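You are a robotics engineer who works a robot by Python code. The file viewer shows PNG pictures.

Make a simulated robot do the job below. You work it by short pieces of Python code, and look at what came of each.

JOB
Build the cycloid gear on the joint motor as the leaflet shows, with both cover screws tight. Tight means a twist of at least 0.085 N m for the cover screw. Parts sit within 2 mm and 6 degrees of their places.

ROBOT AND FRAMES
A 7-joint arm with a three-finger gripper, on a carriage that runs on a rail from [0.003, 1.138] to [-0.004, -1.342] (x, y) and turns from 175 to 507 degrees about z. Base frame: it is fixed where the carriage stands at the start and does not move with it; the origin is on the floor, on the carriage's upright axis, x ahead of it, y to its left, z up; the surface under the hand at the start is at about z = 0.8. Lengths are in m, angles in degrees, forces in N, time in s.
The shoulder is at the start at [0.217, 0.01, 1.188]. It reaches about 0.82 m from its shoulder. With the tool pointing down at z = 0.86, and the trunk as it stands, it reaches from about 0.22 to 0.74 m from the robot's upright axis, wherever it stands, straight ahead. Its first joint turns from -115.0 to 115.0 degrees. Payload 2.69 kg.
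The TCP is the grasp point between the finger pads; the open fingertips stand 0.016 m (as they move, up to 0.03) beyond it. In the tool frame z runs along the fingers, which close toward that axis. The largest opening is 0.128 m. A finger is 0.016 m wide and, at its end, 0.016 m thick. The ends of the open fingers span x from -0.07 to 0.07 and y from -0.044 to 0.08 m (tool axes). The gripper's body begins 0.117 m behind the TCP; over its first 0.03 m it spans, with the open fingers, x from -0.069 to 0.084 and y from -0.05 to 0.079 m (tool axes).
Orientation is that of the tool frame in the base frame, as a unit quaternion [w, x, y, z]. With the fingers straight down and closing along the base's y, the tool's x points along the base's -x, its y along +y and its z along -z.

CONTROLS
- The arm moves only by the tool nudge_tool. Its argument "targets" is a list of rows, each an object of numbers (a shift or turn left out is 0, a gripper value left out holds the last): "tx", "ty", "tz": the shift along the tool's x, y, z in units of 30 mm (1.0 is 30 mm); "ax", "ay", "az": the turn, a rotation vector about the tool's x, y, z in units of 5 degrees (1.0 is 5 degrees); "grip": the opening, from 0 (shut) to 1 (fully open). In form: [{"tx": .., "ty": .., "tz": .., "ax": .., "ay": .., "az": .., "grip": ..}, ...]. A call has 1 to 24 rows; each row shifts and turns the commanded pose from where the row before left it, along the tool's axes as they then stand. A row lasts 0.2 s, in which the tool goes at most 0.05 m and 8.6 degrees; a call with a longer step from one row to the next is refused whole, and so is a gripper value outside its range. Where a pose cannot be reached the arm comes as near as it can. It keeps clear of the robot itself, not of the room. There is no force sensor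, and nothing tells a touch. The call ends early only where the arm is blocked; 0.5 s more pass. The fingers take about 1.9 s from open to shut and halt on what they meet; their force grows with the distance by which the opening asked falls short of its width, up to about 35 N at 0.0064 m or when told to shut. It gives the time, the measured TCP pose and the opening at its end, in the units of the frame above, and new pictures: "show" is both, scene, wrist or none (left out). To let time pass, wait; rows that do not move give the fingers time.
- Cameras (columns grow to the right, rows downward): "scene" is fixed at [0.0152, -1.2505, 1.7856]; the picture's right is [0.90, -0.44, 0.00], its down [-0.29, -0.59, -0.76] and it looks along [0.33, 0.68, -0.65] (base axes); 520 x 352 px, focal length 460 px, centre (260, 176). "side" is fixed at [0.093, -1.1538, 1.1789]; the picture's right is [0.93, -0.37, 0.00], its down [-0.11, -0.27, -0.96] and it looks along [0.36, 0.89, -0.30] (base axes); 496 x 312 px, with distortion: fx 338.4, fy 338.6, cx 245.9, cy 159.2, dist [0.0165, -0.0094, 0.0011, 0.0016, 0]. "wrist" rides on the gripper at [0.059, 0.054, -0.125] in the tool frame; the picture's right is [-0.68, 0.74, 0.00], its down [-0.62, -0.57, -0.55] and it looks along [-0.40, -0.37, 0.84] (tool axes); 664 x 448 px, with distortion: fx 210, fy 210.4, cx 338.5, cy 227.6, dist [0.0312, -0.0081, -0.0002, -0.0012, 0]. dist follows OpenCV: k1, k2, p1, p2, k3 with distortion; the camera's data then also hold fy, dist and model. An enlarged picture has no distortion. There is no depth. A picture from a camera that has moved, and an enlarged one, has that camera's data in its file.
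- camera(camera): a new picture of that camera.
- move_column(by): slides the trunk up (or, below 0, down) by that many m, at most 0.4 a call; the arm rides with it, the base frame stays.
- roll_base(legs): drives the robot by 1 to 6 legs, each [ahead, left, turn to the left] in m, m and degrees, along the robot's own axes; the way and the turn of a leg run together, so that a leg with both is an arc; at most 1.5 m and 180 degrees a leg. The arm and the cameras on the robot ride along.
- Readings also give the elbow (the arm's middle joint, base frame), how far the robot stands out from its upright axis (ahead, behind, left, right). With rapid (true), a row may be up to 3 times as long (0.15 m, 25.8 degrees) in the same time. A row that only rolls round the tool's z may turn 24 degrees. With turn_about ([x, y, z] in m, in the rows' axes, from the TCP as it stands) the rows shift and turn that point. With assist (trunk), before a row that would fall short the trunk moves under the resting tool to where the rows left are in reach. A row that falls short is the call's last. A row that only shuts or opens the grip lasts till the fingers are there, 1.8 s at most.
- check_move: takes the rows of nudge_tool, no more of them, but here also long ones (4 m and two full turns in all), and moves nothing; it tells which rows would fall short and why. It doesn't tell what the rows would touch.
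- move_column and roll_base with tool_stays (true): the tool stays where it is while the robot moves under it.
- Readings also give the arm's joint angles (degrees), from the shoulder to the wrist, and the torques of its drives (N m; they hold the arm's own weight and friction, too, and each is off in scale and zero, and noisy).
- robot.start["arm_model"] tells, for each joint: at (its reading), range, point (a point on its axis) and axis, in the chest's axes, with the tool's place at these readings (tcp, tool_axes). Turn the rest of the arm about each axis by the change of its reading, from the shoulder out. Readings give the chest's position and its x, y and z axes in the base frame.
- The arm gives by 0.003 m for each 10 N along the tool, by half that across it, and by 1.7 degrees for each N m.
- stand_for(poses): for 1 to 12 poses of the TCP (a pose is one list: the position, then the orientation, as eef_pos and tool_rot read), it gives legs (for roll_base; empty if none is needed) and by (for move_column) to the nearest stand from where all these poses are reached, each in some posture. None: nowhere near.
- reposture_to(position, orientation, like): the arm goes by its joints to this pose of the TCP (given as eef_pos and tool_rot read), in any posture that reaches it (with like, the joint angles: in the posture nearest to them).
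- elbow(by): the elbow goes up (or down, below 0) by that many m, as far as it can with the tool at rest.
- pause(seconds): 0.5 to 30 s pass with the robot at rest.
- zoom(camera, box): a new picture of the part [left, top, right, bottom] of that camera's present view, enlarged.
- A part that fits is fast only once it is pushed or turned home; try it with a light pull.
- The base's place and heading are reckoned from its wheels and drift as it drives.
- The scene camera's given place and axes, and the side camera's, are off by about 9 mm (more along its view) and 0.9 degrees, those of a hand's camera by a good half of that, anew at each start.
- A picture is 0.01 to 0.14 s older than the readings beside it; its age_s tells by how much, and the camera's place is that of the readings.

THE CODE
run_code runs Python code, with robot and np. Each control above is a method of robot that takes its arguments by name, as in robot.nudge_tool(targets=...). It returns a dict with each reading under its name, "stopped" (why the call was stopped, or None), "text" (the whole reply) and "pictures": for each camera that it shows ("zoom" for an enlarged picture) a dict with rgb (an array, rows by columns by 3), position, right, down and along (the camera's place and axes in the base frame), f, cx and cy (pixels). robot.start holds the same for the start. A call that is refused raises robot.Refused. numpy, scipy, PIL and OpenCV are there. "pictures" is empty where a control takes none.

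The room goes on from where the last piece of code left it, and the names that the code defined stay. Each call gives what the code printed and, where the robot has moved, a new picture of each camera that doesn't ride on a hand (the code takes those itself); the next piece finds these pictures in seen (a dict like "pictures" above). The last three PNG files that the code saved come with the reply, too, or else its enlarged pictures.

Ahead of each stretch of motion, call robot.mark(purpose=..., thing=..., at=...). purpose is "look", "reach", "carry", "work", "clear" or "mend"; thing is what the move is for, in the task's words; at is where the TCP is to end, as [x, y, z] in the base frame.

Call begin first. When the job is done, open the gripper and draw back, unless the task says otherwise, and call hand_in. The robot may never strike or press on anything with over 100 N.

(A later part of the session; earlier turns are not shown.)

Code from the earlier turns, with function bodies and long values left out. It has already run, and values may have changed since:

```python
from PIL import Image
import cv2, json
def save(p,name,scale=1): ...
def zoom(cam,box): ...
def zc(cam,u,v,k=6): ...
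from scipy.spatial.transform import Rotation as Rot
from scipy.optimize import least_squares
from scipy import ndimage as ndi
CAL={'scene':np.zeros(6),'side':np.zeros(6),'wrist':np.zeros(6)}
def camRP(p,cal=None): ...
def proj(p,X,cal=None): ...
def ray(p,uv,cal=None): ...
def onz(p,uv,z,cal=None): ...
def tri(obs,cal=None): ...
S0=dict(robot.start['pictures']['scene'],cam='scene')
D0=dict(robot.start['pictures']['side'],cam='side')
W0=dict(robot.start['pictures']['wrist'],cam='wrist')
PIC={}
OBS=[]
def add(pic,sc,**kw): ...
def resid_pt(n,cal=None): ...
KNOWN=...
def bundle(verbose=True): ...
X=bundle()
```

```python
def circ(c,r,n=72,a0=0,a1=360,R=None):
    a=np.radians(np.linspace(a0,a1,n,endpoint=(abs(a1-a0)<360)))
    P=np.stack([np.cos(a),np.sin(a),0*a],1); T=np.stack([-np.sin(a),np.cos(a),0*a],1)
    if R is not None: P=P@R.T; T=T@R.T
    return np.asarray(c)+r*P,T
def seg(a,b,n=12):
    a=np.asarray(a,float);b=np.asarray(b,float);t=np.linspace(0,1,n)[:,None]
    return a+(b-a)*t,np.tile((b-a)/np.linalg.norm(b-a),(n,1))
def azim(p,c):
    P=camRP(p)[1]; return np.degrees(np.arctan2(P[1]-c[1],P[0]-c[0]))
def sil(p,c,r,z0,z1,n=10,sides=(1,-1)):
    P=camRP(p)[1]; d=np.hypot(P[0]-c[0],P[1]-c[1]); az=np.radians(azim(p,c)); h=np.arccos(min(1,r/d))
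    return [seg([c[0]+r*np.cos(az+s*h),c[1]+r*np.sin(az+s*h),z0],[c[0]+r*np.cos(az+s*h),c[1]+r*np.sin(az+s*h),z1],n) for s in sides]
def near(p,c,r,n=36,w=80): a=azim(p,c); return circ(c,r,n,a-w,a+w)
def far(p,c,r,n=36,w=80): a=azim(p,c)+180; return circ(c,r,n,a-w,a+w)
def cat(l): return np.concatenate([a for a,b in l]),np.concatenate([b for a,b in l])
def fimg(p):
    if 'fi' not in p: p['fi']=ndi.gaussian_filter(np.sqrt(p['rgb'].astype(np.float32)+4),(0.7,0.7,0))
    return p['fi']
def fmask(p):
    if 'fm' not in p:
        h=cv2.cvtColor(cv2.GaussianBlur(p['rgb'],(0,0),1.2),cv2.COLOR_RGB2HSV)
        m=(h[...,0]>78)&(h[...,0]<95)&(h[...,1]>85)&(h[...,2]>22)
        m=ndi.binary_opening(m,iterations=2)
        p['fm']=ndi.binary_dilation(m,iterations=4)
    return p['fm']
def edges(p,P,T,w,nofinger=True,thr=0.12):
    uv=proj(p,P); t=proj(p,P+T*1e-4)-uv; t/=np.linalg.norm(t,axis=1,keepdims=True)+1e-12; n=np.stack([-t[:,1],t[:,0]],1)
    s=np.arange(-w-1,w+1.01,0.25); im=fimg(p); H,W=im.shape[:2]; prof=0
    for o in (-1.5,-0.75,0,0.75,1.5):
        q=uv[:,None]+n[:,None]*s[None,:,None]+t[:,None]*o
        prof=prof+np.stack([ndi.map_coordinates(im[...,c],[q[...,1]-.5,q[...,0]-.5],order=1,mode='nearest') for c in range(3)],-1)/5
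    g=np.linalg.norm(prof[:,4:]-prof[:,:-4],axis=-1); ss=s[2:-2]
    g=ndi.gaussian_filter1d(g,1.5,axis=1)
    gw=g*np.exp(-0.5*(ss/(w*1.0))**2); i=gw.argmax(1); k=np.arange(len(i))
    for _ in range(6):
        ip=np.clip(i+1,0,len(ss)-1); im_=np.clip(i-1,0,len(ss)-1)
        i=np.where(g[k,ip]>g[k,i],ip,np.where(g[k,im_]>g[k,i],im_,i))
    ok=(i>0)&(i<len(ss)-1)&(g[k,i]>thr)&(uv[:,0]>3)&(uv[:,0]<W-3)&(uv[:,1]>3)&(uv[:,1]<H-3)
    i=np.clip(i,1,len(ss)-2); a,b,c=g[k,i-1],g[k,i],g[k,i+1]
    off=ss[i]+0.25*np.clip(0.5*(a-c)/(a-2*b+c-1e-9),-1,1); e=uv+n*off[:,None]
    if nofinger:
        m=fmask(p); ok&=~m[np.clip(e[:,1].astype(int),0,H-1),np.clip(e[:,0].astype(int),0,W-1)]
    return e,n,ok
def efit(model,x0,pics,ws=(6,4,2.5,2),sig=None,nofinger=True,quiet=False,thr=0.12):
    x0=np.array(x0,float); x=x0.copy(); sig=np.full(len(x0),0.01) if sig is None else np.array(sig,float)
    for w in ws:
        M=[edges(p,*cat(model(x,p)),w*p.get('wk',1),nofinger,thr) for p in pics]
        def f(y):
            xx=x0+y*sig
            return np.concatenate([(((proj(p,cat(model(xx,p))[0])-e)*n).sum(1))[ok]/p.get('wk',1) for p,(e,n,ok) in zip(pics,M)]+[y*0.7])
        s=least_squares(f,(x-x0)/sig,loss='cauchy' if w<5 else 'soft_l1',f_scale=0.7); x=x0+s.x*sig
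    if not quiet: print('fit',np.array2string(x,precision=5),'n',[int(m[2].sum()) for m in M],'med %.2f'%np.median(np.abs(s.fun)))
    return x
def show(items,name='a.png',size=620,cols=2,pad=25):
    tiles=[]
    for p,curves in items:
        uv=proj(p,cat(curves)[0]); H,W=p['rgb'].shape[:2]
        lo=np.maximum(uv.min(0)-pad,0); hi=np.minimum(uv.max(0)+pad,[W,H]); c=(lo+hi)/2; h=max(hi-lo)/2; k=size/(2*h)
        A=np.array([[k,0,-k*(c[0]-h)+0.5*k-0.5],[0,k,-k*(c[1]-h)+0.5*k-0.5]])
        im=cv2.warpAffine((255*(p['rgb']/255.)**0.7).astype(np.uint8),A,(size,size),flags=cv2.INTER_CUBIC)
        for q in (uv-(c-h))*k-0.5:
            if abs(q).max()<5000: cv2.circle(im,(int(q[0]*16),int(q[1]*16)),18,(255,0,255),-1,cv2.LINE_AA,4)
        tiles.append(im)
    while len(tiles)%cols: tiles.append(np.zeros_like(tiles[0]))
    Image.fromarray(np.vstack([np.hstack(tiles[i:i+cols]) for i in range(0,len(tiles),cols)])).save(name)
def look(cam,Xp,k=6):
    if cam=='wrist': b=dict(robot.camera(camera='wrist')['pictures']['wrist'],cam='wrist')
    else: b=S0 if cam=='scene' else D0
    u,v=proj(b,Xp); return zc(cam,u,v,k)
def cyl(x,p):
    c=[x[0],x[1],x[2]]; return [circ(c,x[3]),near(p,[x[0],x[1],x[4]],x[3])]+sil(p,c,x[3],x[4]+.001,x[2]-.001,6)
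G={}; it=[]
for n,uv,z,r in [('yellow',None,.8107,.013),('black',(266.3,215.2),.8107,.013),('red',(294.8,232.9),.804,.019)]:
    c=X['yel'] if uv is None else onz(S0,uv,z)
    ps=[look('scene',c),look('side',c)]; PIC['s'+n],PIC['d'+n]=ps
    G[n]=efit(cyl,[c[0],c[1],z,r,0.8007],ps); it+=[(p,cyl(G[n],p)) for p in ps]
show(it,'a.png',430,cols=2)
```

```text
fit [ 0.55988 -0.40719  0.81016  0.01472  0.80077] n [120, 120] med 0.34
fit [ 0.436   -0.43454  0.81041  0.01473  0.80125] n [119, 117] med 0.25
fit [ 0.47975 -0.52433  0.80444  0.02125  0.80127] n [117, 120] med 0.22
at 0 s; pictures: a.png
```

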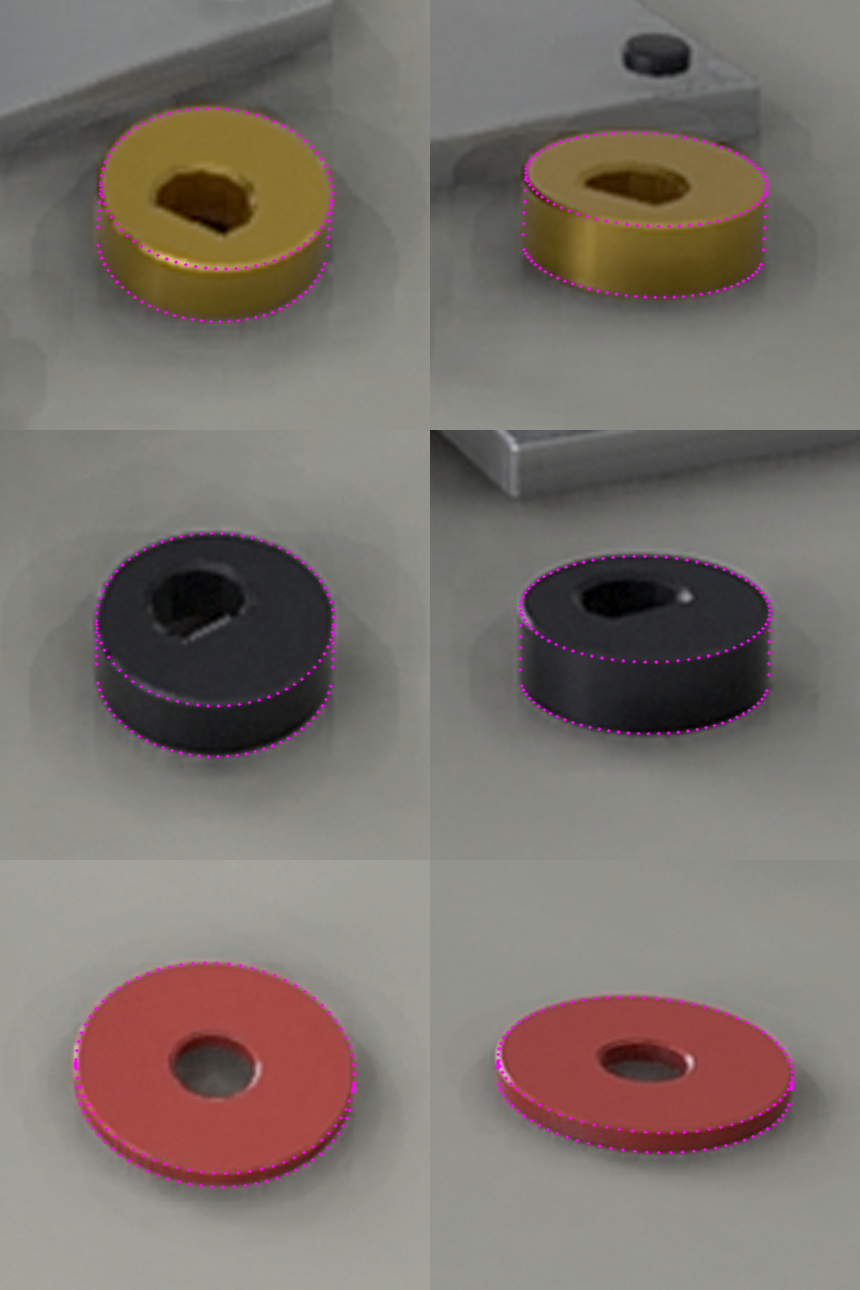

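```python
def ortho(p,c,half,size=500,R=None,gam=0.7,grid=0.005):
    # view from above: right=+x, up=+y
    t=(np.arange(size)+.5)/size*2*half-half; xx,yy=np.meshgrid(t,-t); L=np.stack([xx,yy,0*xx],-1)
    if R is not None: L=L@R.T
    uv=proj(p,np.asarray(c)+L).astype(np.float32)-0.5
    im=cv2.remap((255*(p['rgb']/255.)**gam).astype(np.uint8),uv[...,0],uv[...,1],cv2.INTER_CUBIC)
    if grid:
        n=int(half/grid)
        for i in range(-n,n+1):
            for j in range(-n,n+1):
                cv2.circle(im,(int((size/2+i*grid/half*size/2-.5)*16),int((size/2+j*grid/half*size/2-.5)*16)),32 if i==j==0 else 14,(0,255,255),-1,cv2.LINE_AA,4)
    return im
def tile(ims,name,cols=2):
    ims=list(ims)
    while len(ims)%cols: ims.append(np.zeros_like(ims[0]))
    Image.fromarray(np.vstack([np.hstack(ims[i:i+cols]) for i in range(0,len(ims),cols)])).save(name)
MC=np.array([0.5181,-0.3057,0.9])
PIC['sM']=look('scene',MC-[0,0,.01]);PIC['dM']=look('side',MC-[0,0,.01]);PIC['wM']=look('wrist',MC-[0,0,.01])
def motor(x,p):
    cx,cy,zp,zt,rp,Rr,th,rs,zs,rd,zd,Rp=x; l=[]
    for k in range(4):
        a=th+k*np.pi/2; c=[cx+Rr*np.cos(a),cy+Rr*np.sin(a),zt]
        l+=sil(p,c,rp,zp+.002,zt-.002,8)+[near(p,[c[0],c[1],zp],rp,8,60)]
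        if k%2: l+=[far(p,c,rp,8,60)]
        else: l+=sil(p,c,rd,zt+.003,zd-.002,4)+[far(p,[c[0],c[1],zd],rd*.9,5,40)]
    l+=sil(p,[cx,cy],rs,zt+.004,zs-.002,10)+[far(p,[cx,cy,zs],rs*.9,5,40)]
    l+=[far(p,[cx,cy,zp],Rp,40,88)]
    return l
G['motor']=efit(motor,[MC[0],MC[1],.875,.900,.004,.0275,np.pi/4,.003,.927,.0025,.910,.058],[PIC['sM'],PIC['dM'],PIC['wM']],sig=[.01]*6+[.1]+[.01]*5)
show([(PIC[k],motor(G['motor'],PIC[k])) for k in ('sM','dM','wM')],'a.png',700)
tile([ortho(PIC['syellow'],G['yellow'][:3]+[0,0,.0005],.018),ortho(PIC['sblack'],G['black'][:3]+[0,0,.0004],.018,gam=.5),ortho(PIC['sM'],MC,.018),ortho(PIC['wM'],MC,.018)],'b.png')
```

```text
fit [ 0.51812 -0.30646  0.87599  0.89998  0.00458  0.02753  0.78194  0.0034   0.92801  0.00305  0.91129  0.06233] n [199, 179, 193] med 0.48
at 0 s; pictures: a.png, b.png
```

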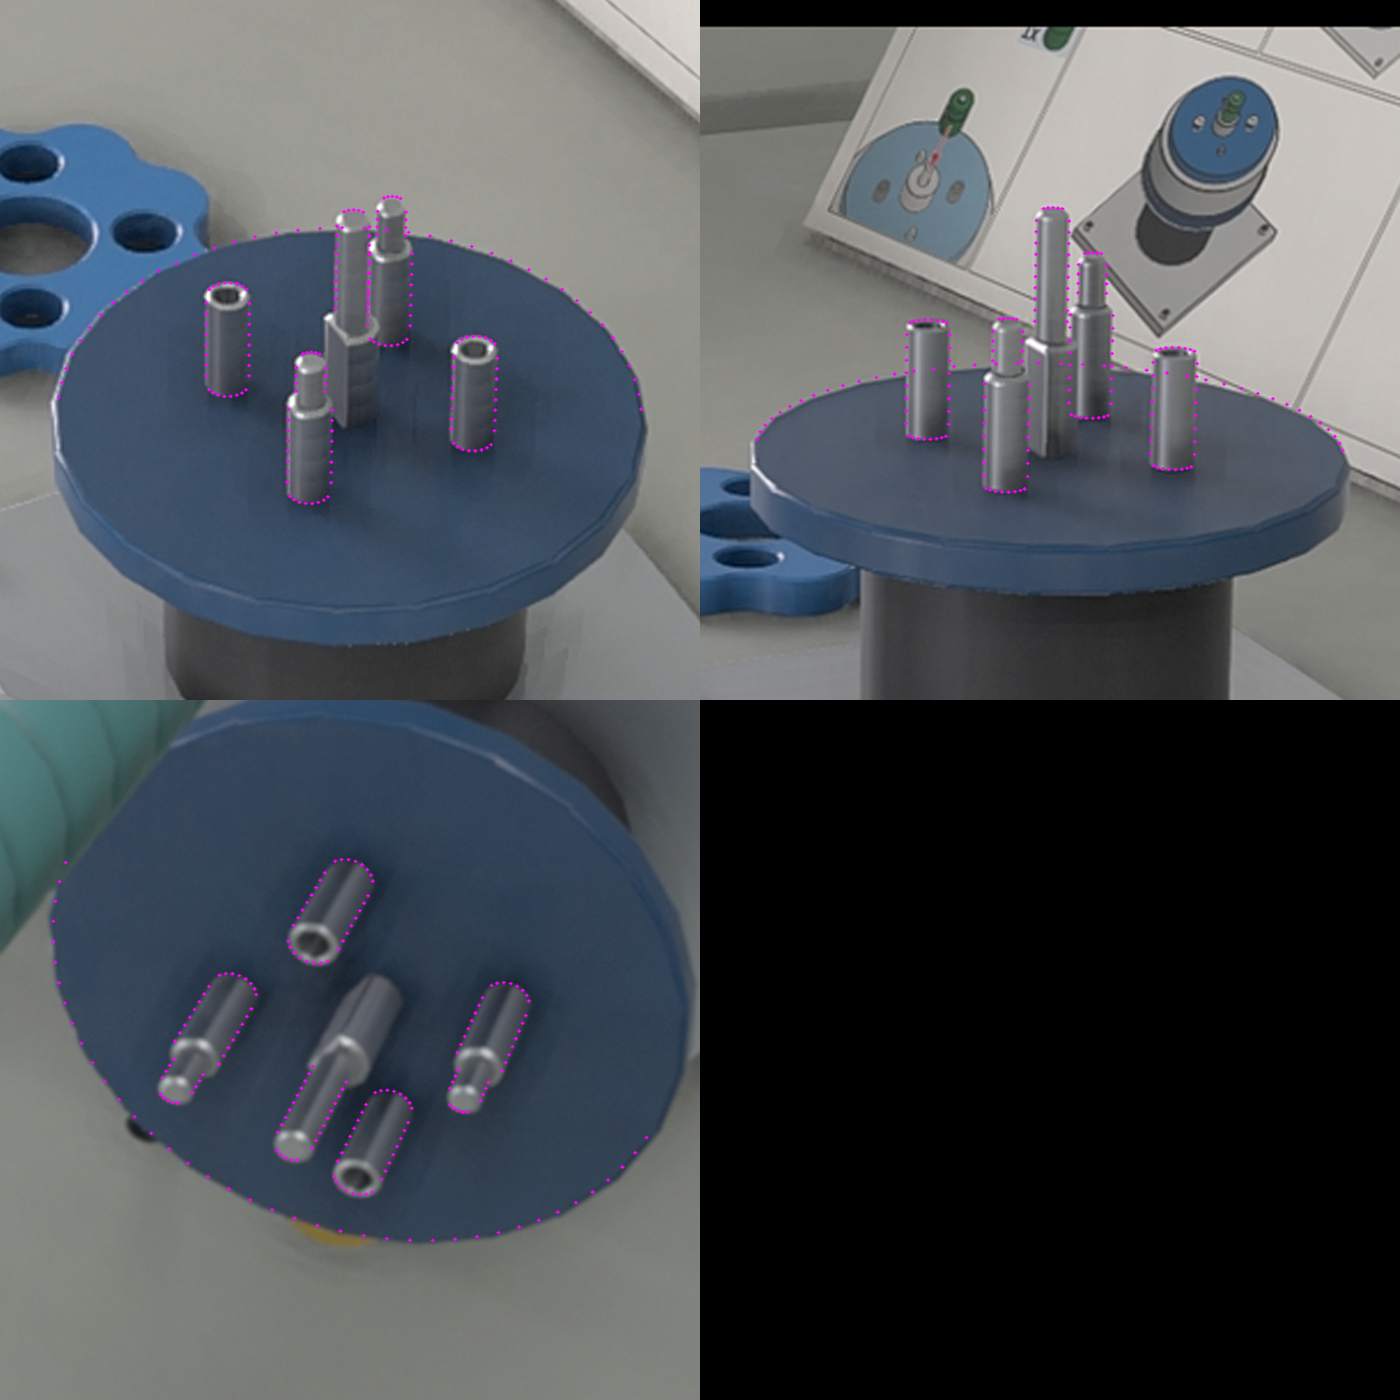

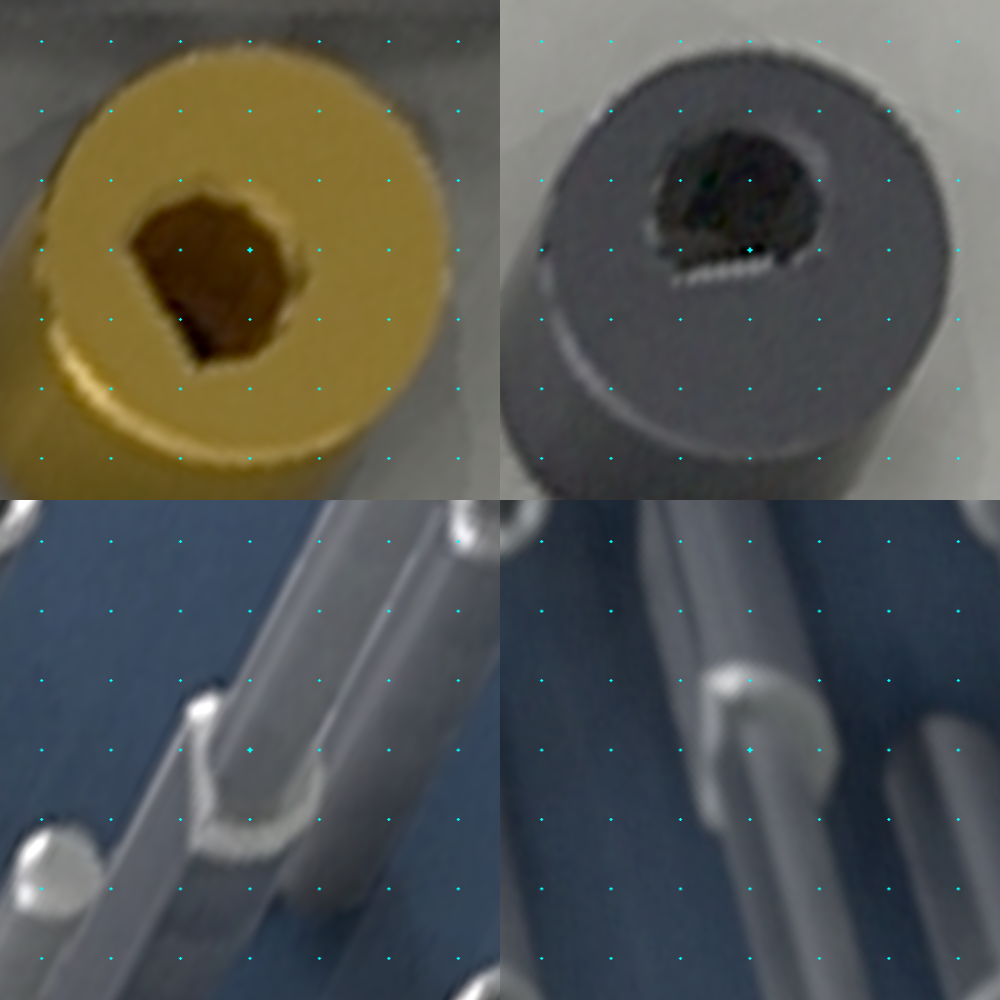

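```python
R0=np.diag([-1.,1,-1])
def Rz(a): return Rot.from_euler('z',a,degrees=True).as_matrix()
def q2R(q): return Rot.from_quat([q[1],q[2],q[3],q[0]]).as_matrix()
def R2q(R): q=Rot.from_matrix(R).as_quat(); return [q[3],q[0],q[1],q[2]]
def yawtilt(R):
    M=R@R0.T; z=M[:,2]; ax=np.cross([0,0,1],z); tl=Rot.from_rotvec(ax/max(np.linalg.norm(ax),1e-12)*np.arccos(np.clip(z[2],-1,1)))
    Y=tl.as_matrix().T@M
    return np.degrees(np.arctan2(Y[1,0],Y[0,0])),np.degrees(tl.as_rotvec())[:2]
def mkR(psi,tilt=(0,0)): return Rot.from_rotvec(np.radians([tilt[0],tilt[1],0])).as_matrix()@Rz(psi)@R0
ST={'p':np.array([0.4929,-0.024,1.212]),'psi':0.,'tilt':np.zeros(2),'gap':0.128,'r':robot.start,'stand':0}
LOG=[]
def rep(r):
    ST['r']=r; y,t=yawtilt(q2R(r['tool_rot'])); LOG.append((ST['p'].copy(),ST['psi'],ST['tilt'].copy(),ST['gap'],{k:v for k,v in r.items() if k!='pictures'}))
    print('t=%.1f'%r['time_s'],'pos',np.array(r['eef_pos']),'err mm',np.round((np.array(r['eef_pos'])-ST['p'])*1000,1),'yaw %.2f (cmd %.2f)'%(y,ST['psi']),'tilt',np.round(t,2),'gap',r['finger_gap'],'stopped',r['stopped'])
    print('   q',r['joint angles'],'tq',r['joint torques'])
    return r
def state(): return np.concatenate([ST['p'],[ST['psi']],ST['tilt'],[ST['gap']]])
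def rows_from(S):
    rows=[]; a=state()
    for b in S:
        Ra=mkR(a[3],a[4:6]); Rb=mkR(b[3],b[4:6]); t=Ra.T@(b[:3]-a[:3])/0.03; w=np.degrees(Rot.from_matrix(Ra.T@Rb).as_rotvec())/5
        row={k:float(v) for k,v in zip(('tx','ty','tz','ax','ay','az'),np.concatenate([t,w])) if abs(v)>1e-7}
        if abs(b[6]-a[6])>1e-9: row['grip']=float(np.clip(b[6]/0.128,0,1))
        rows.append(row or {'tx':0.0}); a=b
    return rows
def W(p=None,psi=None,tilt=None,gap=None,d=None,v=0.035): return dict(p=p,psi=psi,tilt=tilt,gap=gap,d=d,v=v)
def plan(wps,rot=7.8,blend=0.9):
    # waypoints -> rows; v is m per row; corners are rounded by smoothing in time
    K=[state()]; T=[0.]; gaps=[]
    for w in wps:
        b=K[-1].copy()
        if w['p'] is not None: b[:3]=w['p']
        if w['d'] is not None: b[:3]+=w['d']
        if w['psi'] is not None: b[3]=w['psi']
        if w['tilt'] is not None: b[4:6]=w['tilt']
        if w['gap'] is not None: b[6]=w['gap']; gaps.append((T[-1],w['gap']))
        dt=max(np.linalg.norm(b[:3]-K[-1][:3])/w['v'],np.linalg.norm(b[3:6]-K[-1][3:6])/rot,0.5)
        K.append(b);T.append(T[-1]+dt)
    K=np.array(K); n=int(np.ceil(T[-1]+blend-1e-6)); sc=(n-blend)/T[-1]; T=np.array(T)*sc+blend/2; S=[]
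    for i in range(1,n+1):
        tt=i+np.linspace(-blend/2,blend/2,21); b=np.array([np.interp(tt,T,K[:,j]).mean() for j in range(7)])
        b[6]=K[0,6]
        for t0,g in gaps:
            if i>t0*sc+blend/2 or i==n: b[6]=g
        S.append(b)
    S[-1][:6]=K[-1][:6]
    return S
def setst(b): ST['p']=b[:3].copy();ST['psi']=b[3];ST['tilt']=b[4:6].copy();ST['gap']=b[6]
def run(S,**kw):
    for i in range(0,len(S),24):
        s=S[i:i+24]; r=robot.nudge_tool(targets=rows_from(s),**kw); setst(s[-1]); rep(r)
        if r['stopped']: print(r['text']); raise RuntimeError('stopped')
    return r
def go(*wps,**kw): return run(plan(wps,**kw))
def chk(*wps):
    S=plan(wps); r=robot.check_move(targets=rows_from(S[:24])); print(len(S),'rows;',r['text'][:600])
def grip(g):
    r=robot.nudge_tool(targets=[{'grip':float(np.clip(g/0.128,0,1))}]); ST['gap']=g; return rep(r)
def mark(purpose,thing,at): robot.mark(purpose=purpose,thing=thing,at=[float(a) for a in at])
_zc=zc
def zc(cam,u,v,k=6):
    p=_zc(cam,u,v,k); p['tool']=(np.array(ST['r']['eef_pos']),q2R(ST['r']['tool_rot'])); p['st']=state(); p['stand']=ST['stand']; p['gapr']=ST['r']['finger_gap']; p['stop']=len(LOG); return p
mark('reach','yellow cam',[0.56,-0.407,0.835])
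r=robot.roll_base(legs=[[0,-0.25,0]]); ST['p']=ST['p']+[0,-0.25,0]; ST['stand']=1; rep(r); print(r['text'])
```

```text
t=2.4 pos [ 0.4927 -0.2705  1.2124] err mm [-0.2  3.5  0.4] yaw 0.23 (cmd 0.00) tilt [0. 0.] gap 0.1276 stopped None
   q [-3.6, 10.6, 1.4, 97.6, -29.5, 97.1, -36.6] tq [0.65, -0.11, -7.79, -5.95, 0.05, 0.13, -0.19]
time_s: 2.4
eef_pos: [0.4927, -0.2705, 1.2124]
tool_rot: [0.0, -0.002, 1.0, 0.0]
finger_gap: 0.1276
joint angles: [-3.6, 10.6, 1.4, 97.6, -29.5, 97.1, -36.6]
joint torques: [0.65, -0.11, -7.79, -5.95, 0.05, 0.13, -0.19]
elbow: [0.2579, -0.2435, 1.4943]
trunk travel left (down, up): [-0.825, 0.165]
robot x, y, heading: [-0.0005, -0.2484, 0.1]
stands out: [0.573, 0.218, 1.597, 1.305]
chest position: [0.0001, -0.2481, 1.2073]
chest axes: [[1.0, 0.0036, 0.0], [-0.0036, 1.0, -0.0004], [0.0, 0.0004, 1.0]]
at 2 s; pictures: scene, side
```

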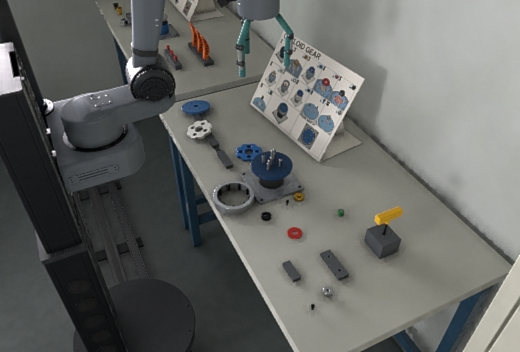

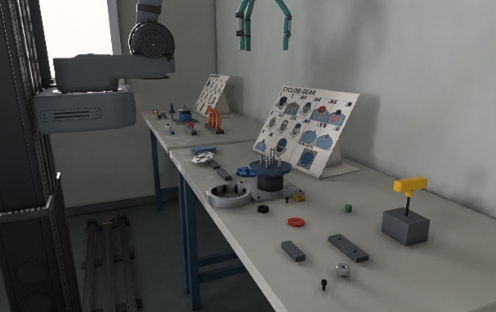

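```python
ST['p']=np.array([0.4928,-0.2706,1.2122]); ST['psi']=0.21
print({a:b for a,b in seen['scene'].items() if a!='rgb'})
b=robot.camera(camera='wrist')['pictures']['wrist']; save(b,'a.png',1.5); print({a:c for a,c in b.items() if a!='rgb'})
PIC['w1M']=look('wrist',MC-[0,0,.02],5); save(PIC['w1M'],'b.png',1.5)
PIC['w1Y']=look('wrist',[0.53,-0.45,0.81],4); save(PIC['w1Y'],'c.png',1.5)
PIC['w1K']=look('wrist',[0.65,-0.62,0.85],4)
PIC['w1B']=look('wrist',X['blc'],4)
PIC['w1R']=look('wrist',[0.39,-0.32,0.82],4)
PIC['w1U']=look('wrist',[0.45,-0.70,0.82],4)
PIC['s1G']=look('scene',ST['p']+[0,0,0.02],5); PIC['d1G']=look('side',ST['p']+[0,0,0.02],5)
```

```text
{'position': array([ 0.0152, -1.2505,  1.7856]), 'right': array([ 0.8988, -0.4383,  0.    ]), 'down': array([-0.2862, -0.5869, -0.7574]), 'along': array([ 0.332 ,  0.6808, -0.653 ]), 'f': 460.5, 'cx': 260.0, 'cy': 176.0, 'age_s': 0.079}
{'position': array([ 0.4318, -0.2164,  1.3376]), 'right': array([0.6731, 0.7395, 0.0004]), 'down': array([ 0.6181, -0.5629,  0.5487]), 'along': array([ 0.406 , -0.3691, -0.836 ]), 'f': 210.0, 'cx': 338.5, 'cy': 227.6, 'fy': 210.4, 'dist': array([ 0.0312, -0.0081, -0.0002, -0.0012,  0.    ]), 'model': 'radial', 'age_s': 0.047}
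at 2 s; pictures: a.png, b.png, c.png
```

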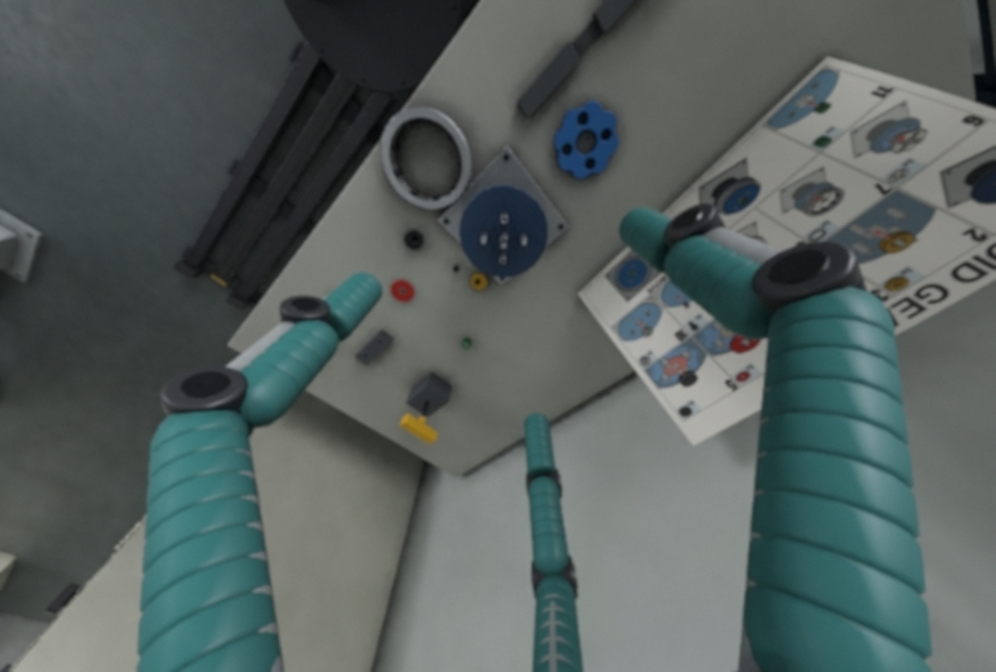

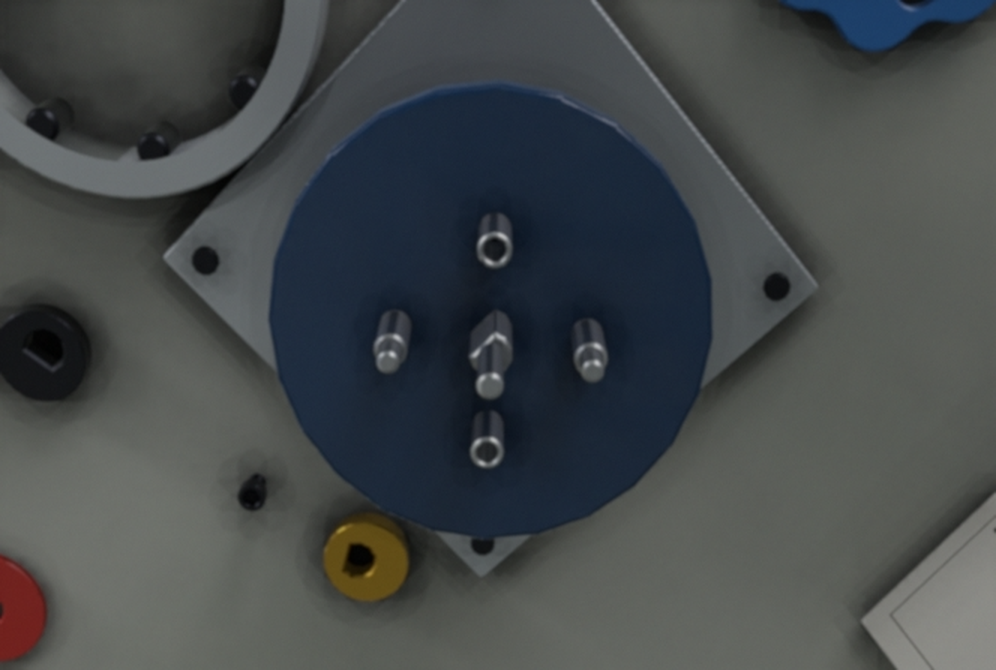

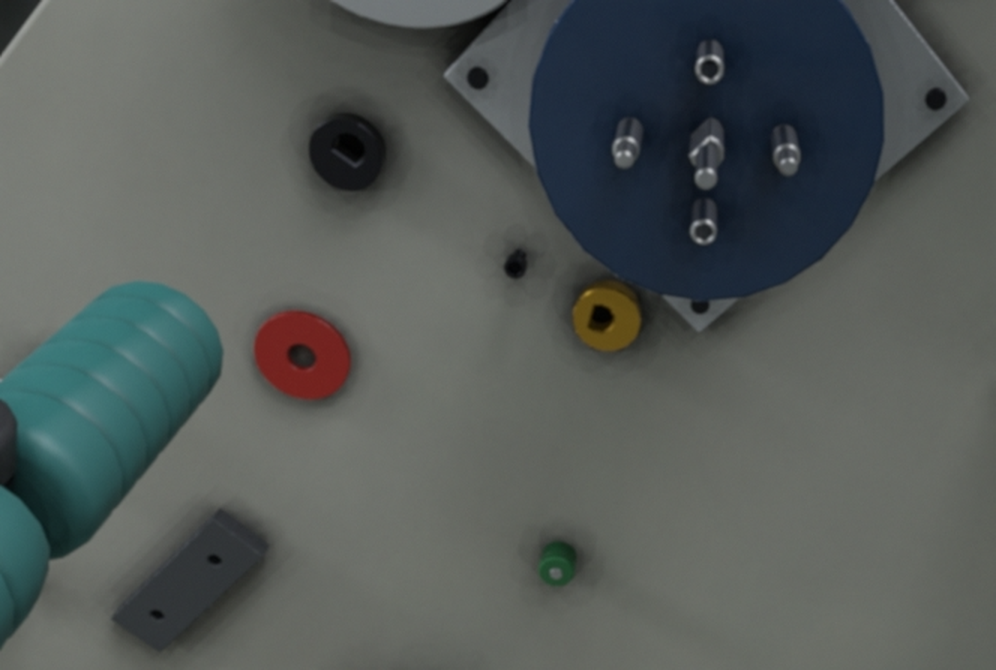

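```python
Y=G['yellow']
wps=[W([Y[0],Y[1]-0.002,0.99],psi=60,gap=0.036),W([Y[0],Y[1],0.868],psi=69,v=0.03)]
chk(*wps)
mark('reach','yellow cam',[Y[0],Y[1],0.835])
go(*wps)
def three(tag,Xp,kw=4,k=6):
    for c,n in (('scene','s'),('side','d'),('wrist','w')): PIC[n+tag]=look(c,Xp,kw if c=='wrist' else k)
    return [PIC[n+tag] for n in 'sdw']
def view(ps,name='a.png',sc=1.5,gam=0.8):
    ims=[cv2.resize((255*(p['rgb']/255.)**gam).astype(np.uint8),(int(520*sc),int(352*sc)),interpolation=cv2.INTER_CUBIC) for p in ps]
    tile(ims,name,2)
ps=three('2',[Y[0],Y[1],0.83]); PIC['w2M']=look('wrist',MC,2)
view(ps+[PIC['w2M']])
```

```text
13 rows; every row is in reach
t=5.4 pos [ 0.5592 -0.4079  0.8697] err mm [-0.7 -0.7  1.7] yaw 68.81 (cmd 69.00) tilt [0. 0.] gap 0.0357 stopped None
   q [15.6, 3.2, 52.7, 105.9, -6.2, 24.7, -93.7] tq [0.63, 0.39, -14.35, -2.84, 0.02, 0.05, -0.21]
at 5 s; pictures: scene, side, a.png
```

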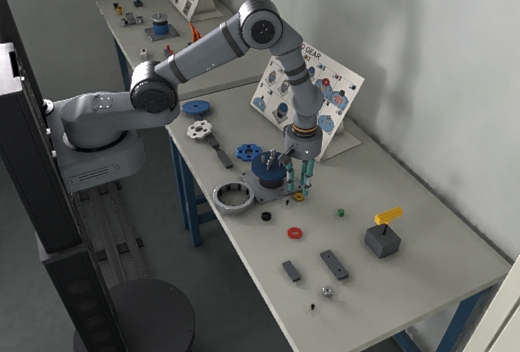

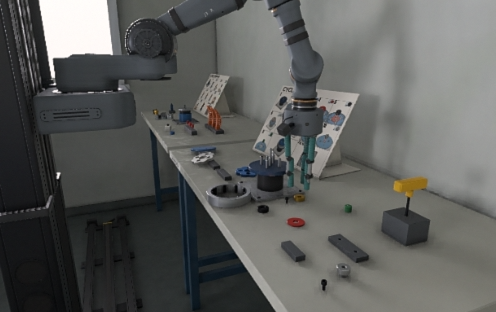

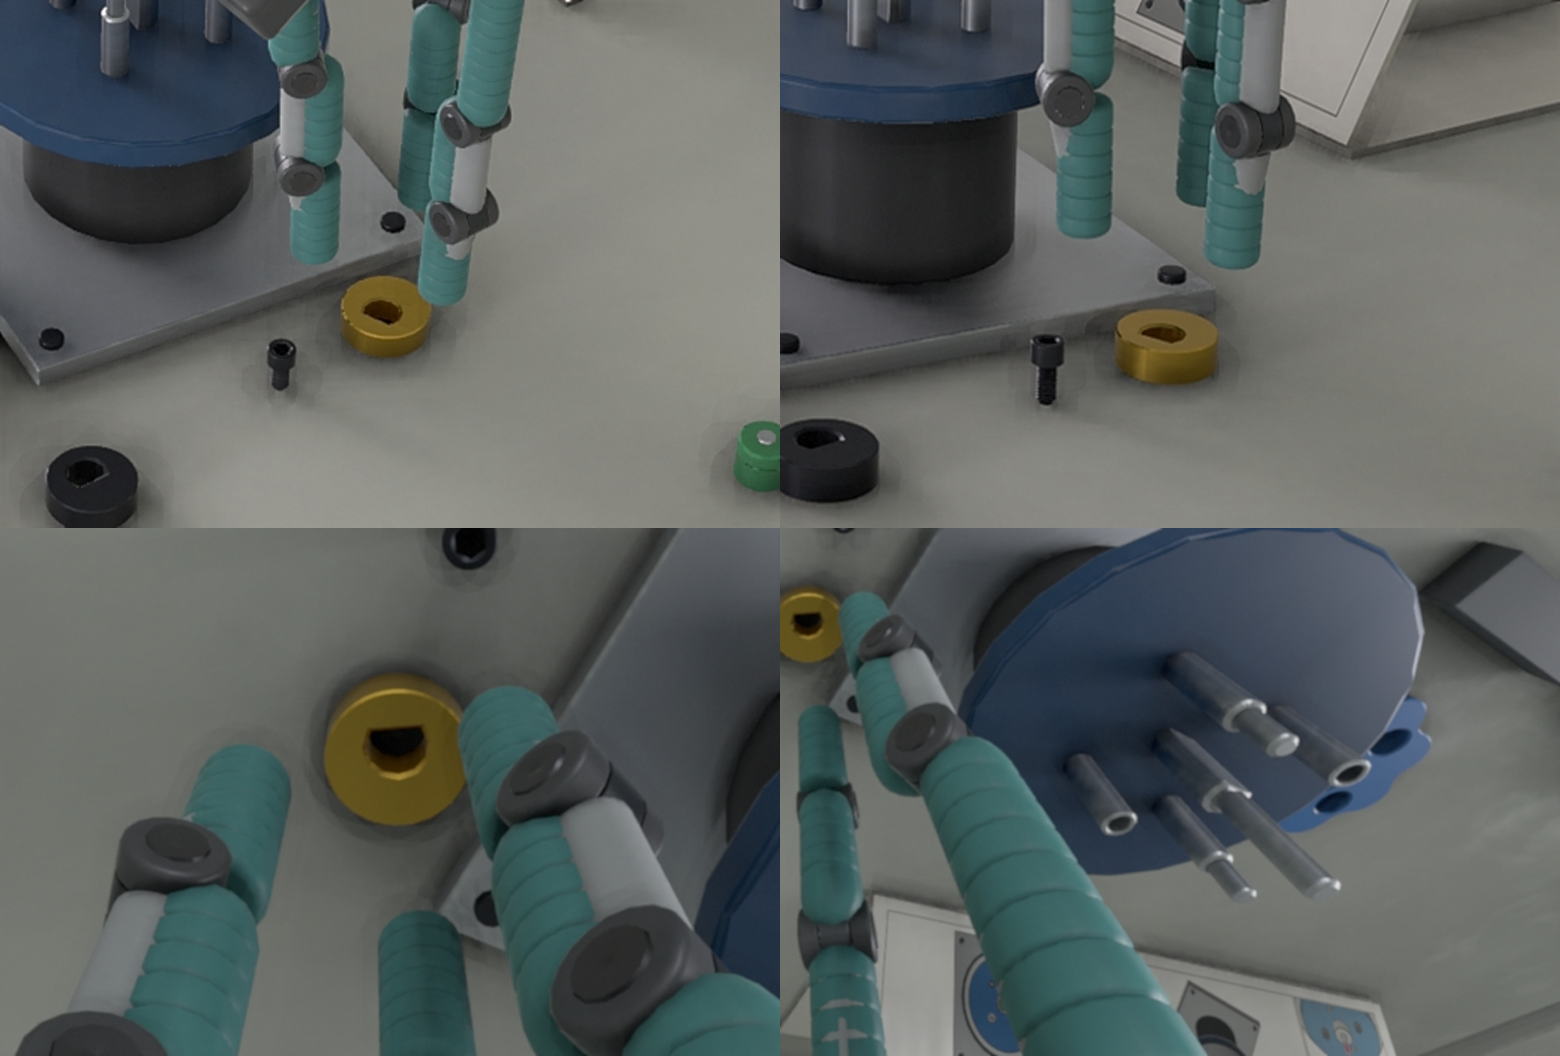

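```python
PAR={}; PRI={}   # name -> value ; name -> (mean, sigma)
def par(n,v,s,mean=None):
    PAR[n]=np.array(v,float); PRI[n]=(np.array(v if mean is None else mean,float),np.ones(len(PAR[n]))*s)
def rv(v):
    return cv2.Rodrigues(np.asarray(v,float))[0]
def orthoR(p):
    R=np.array([p['right'],p['down'],p['along']],float); U,S,Vt=np.linalg.svd(R); return U@Vt
HE_R=orthoR(W0)@R0; HE_P=np.array([0.0596,0.0543,-0.125])   # camera axes (rows) and place in the tool frame
FIX={'scene':(orthoR(S0),S0['position']),'side':(orthoR(D0),D0['position'])}
for c in ('scene','side','wrist'):
    s=0.6 if c=='wrist' else 1
    par(c,CAL[c],np.array([np.radians(.6)]*3+[.005,.005,.009])*s,np.zeros(6))
TOOL={}
def newstop(k,pos,R,wp=None,sp=0.0005,sr=0.1):
    if wp is not None:
        R2=orthoR(wp).T@HE_R; p2=wp['position']-R2@HE_P
        R=Rot.from_matrix([R,R2]).mean().as_matrix(); pos=(pos+p2)/2
    TOOL[k]=(np.array(pos),R); par('T%d'%k,np.zeros(6),np.array([np.radians(sr)]*3+[sp]*3))
def toolpose(k):
    pos,R=TOOL[k]; d=PAR['T%d'%k]; return pos+d[3:],rv(d[:3])@R
def camRP(p,cal=None):
    if 'RP' in p: return p['RP']
    c=PAR[p['cam']]
    if p['cam']=='wrist':
        tp,tR=toolpose(p['stop']); R=HE_R@tR.T; P=tp+tR@HE_P
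    else: R,P=FIX[p['cam']]
    return rv(c[:3])@R,P+R.T@c[3:]
_zc2=zc
def zc(cam,u,v,k=6):
    p=_zc2(cam,u,v,k)
    if p['stop'] not in TOOL:
        b=p if cam=='wrist' else robot.camera(camera='wrist')['pictures']['wrist']
        newstop(p['stop'],*p['tool'],b)
    return p
def wfull():
    b=dict(robot.camera(camera='wrist')['pictures']['wrist'],cam='wrist',stop=len(LOG))
    if b['stop'] not in TOOL: newstop(b['stop'],np.array(ST['r']['eef_pos']),q2R(ST['r']['tool_rot']),b)
    return b
def look(cam,Xp,k=6):
    b=wfull() if cam=='wrist' else S0 if cam=='scene' else D0
    u,v=proj(b,Xp); return zc(cam,u,v,k)
for p in list(PIC.values())+[W0]: p.setdefault('stop',0)
newstop(0,np.array([0.4929,-0.024,1.212]),R0,W0); PRI['T0']=(np.zeros(6),np.array([.002,.002,.004,.002,.003,.0005]))
newstop(1,*PIC['w1M']['tool'],PIC['w1M']); newstop(2,*PIC['w2']['tool'],PIC['w2'])
def camdeps(p): return [p['cam']]+(['T%d'%p['stop']] if p['cam']=='wrist' else [])
class ET:
    def __init__(s,p,fn,deps,sd=1.0,nofinger=True,thr=0.12): s.p=p;s.fn=fn;s.deps=list(dict.fromkeys(camdeps(p)+deps));s.sd=sd;s.nf=nofinger;s.thr=thr;s.m=None
    def curves(s): return s.fn(s.p)
    def meas(s,w): s.m=edges(s.p,*cat(s.curves()),w*s.p.get('wk',1),s.nf,s.thr)
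    def res(s):
        e,n,ok=s.m; return ((proj(s.p,cat(s.curves())[0])-e)*n).sum(1)[ok]/s.sd/s.p.get('wk',1)
class PT:
    def __init__(s,p,n,uv,sd=0.5): s.p=p;s.n=n;s.uv=uv;s.sd=sd;s.deps=camdeps(p)+[n];s.m=1
    def meas(s,w): pass
    def res(s): return (proj(s.p,PAR[s.n])-s.uv)/s.sd
class FT:
    def __init__(s,fn,deps): s.res=fn;s.deps=deps;s.m=1
    def meas(s,w): pass
def solve(terms,free=None,ws=(5,3,2),its=3,rep_=()):
    names=list(dict.fromkeys(d for t in terms for d in t.deps if free is None or d in free)); off={};n=0
    for k in names: off[k]=n;n+=len(PAR[k])
    for w in ws:
        if w:
            for t in terms: t.meas(w)
        for _ in range(its):
            H=np.zeros((n,n));g=np.zeros(n)
            for t in terms:
                ds=[d for d in t.deps if d in off]
                if not ds: continue
                r=t.res()
                if len(r)==0: continue
                J=[];idx=[]
                for d in ds:
                    for j in range(len(PAR[d])):
                        PAR[d][j]+=1e-6; J.append((t.res()-r)/1e-6); PAR[d][j]-=1e-6; idx.append(off[d]+j)
                J=np.array(J).T
                c=max(0.8,w*0.35) if isinstance(t,ET) else 2.5
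                wt=1/(1+(r*getattr(t,'sd',1)/c)**2) if isinstance(t,ET) else 1/(1+(r/c)**2)
                H[np.ix_(idx,idx)]+=J.T@(J*wt[:,None]); g[idx]+=J.T@(r*wt)
            for k in names:
                m,s=PRI[k]; i=np.arange(off[k],off[k]+len(m)); H[i,i]+=1/s**2; g[i]+=(PAR[k]-m)/s**2
            dx=-np.linalg.solve(H,g)
            for k in names: PAR[k]+=dx[off[k]:off[k]+len(PAR[k])]
    sd=np.sqrt(np.diag(np.linalg.inv(H)))
    for k in rep_: print(k,np.array2string(PAR[k]*1000,precision=2),'sd',np.array2string(sd[off[k]:off[k]+len(PAR[k])]*1000,precision=2))
def stats(terms): print([(int(t.m[2].sum()),round(float(np.median(np.abs(t.res()*t.sd))),2)) for t in terms if isinstance(t,ET) and t.m[2].any()])
def showT(terms,name='a.png',size=500,cols=3,pad=25): show([(t.p,t.curves()) for t in terms],name,size,cols,pad)
def fingers(k,h=0.02,which=(0,1,2)):
    def fn(p):
        tp,tR=toolpose(k); rc,ze=PAR['F%d'%k]; rf=PAR['rf'][0]; l=[]; P=camRP(p)[1]; Pt=tR.T@(P-tp)
        for i in which:
            a=np.radians(90+120*i); c=np.array([rc*np.cos(a),rc*np.sin(a),ze]); az=np.arctan2(Pt[1]-c[1],Pt[0]-c[0]); hh=np.arccos(rf/np.hypot(*(Pt-c)[:2]))
            for s in (1,-1):
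                q=c+rf*np.array([np.cos(az+s*hh),np.sin(az+s*hh),0]); l.append(seg(q-[0,0,.003],q-[0,0,h],10))
            el=np.arctan2(c[2]-Pt[2],np.hypot(*(Pt-c)[:2])); b=0.0015
            l.append(circ(c-[0,0,b*(1-np.cos(el))],rf-b*(1-np.sin(el)),10,np.degrees(az)-50,np.degrees(az)+50))
        return [(tp+A@tR.T,B@tR.T) for A,B in l]
    return fn
par('rf',[0.008],0.0005)
par('motor',G['motor'],np.array([.01]*6+[.1]+[.01]*5))
def mk(fn,n): return lambda p: fn(PAR[n],p)
TERMS=[]
for n,v in X.items():
    if n[0]!='f': par('p_'+n,v,0.02)
for n,p,uv in OBS:
    if n[0]!='f': TERMS.append(PT(PIC[p],'p_'+n,uv))
for n,uv in dict(b2=(205,260),pA=(494,248),pB=(487,452),dN=(387,361),dF=(592,369),sh=(489,384),sc1=(251,497)).items(): TERMS.append(PT(PIC['w1M'],'p_'+n,np.array(uv)/1.5))
for n,uv in dict(cap=(556,573),h1=(214,559),h2=(156,614)).items(): TERMS.append(PT(PIC['w1Y'],'p_'+n,np.array(uv)/1.5))
for g in [['b1','b2','b3'],['bl1','bl2','bl3','bl4','blc'],['bar1','bar2','k1','k2','k3','k4'],['h1','h2'],['t1','t2','t3'],['sc1','sc2']]:
    TERMS.append(FT(lambda g=g:(lambda z:(z-z.mean())/0.0002)(np.array([PAR['p_'+n][2] for n in g])),['p_'+n for n in g]))
mt=[ET(PIC[k],mk(motor,'motor'),['motor'],2.0) for k in ('sM','dM','wM','w1M','w2M')]
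ct=[]
for n in ('yellow','black','red'):
    par(n,G[n],0.01); ct+=[ET(PIC[k],mk(cyl,n),[n],1.5) for k in ('s'+n,'d'+n,'w1Y')]
ct.append(ET(PIC['w2'],mk(cyl,'yellow'),['yellow'],1.5))
ft=[]
par('F0',[0.0718,0.016],[.001,.001]); par('F2',[0.0259,0.029],[.001,.003])
for k,f,names in ((0,0,('sG','dG2','wG')),(1,0,('s1G','d1G','w1Y')),(2,2,('s2','d2','w2'))):
    if k!=f: PAR['F%d'%k]=PAR['F%d'%f]; PRI['F%d'%k]=PRI['F%d'%f]; PAR['F1']=PAR['F1'].copy()
    ft+=[ET(PIC[n],fingers(k),['T%d'%k,'F%d'%k,'rf'],1.5,False) for n in names]
showT(ft,'a.png'); showT(mt+ct[-1:],'b.png')
```

```text
at 5 s; pictures: a.png, b.png
```

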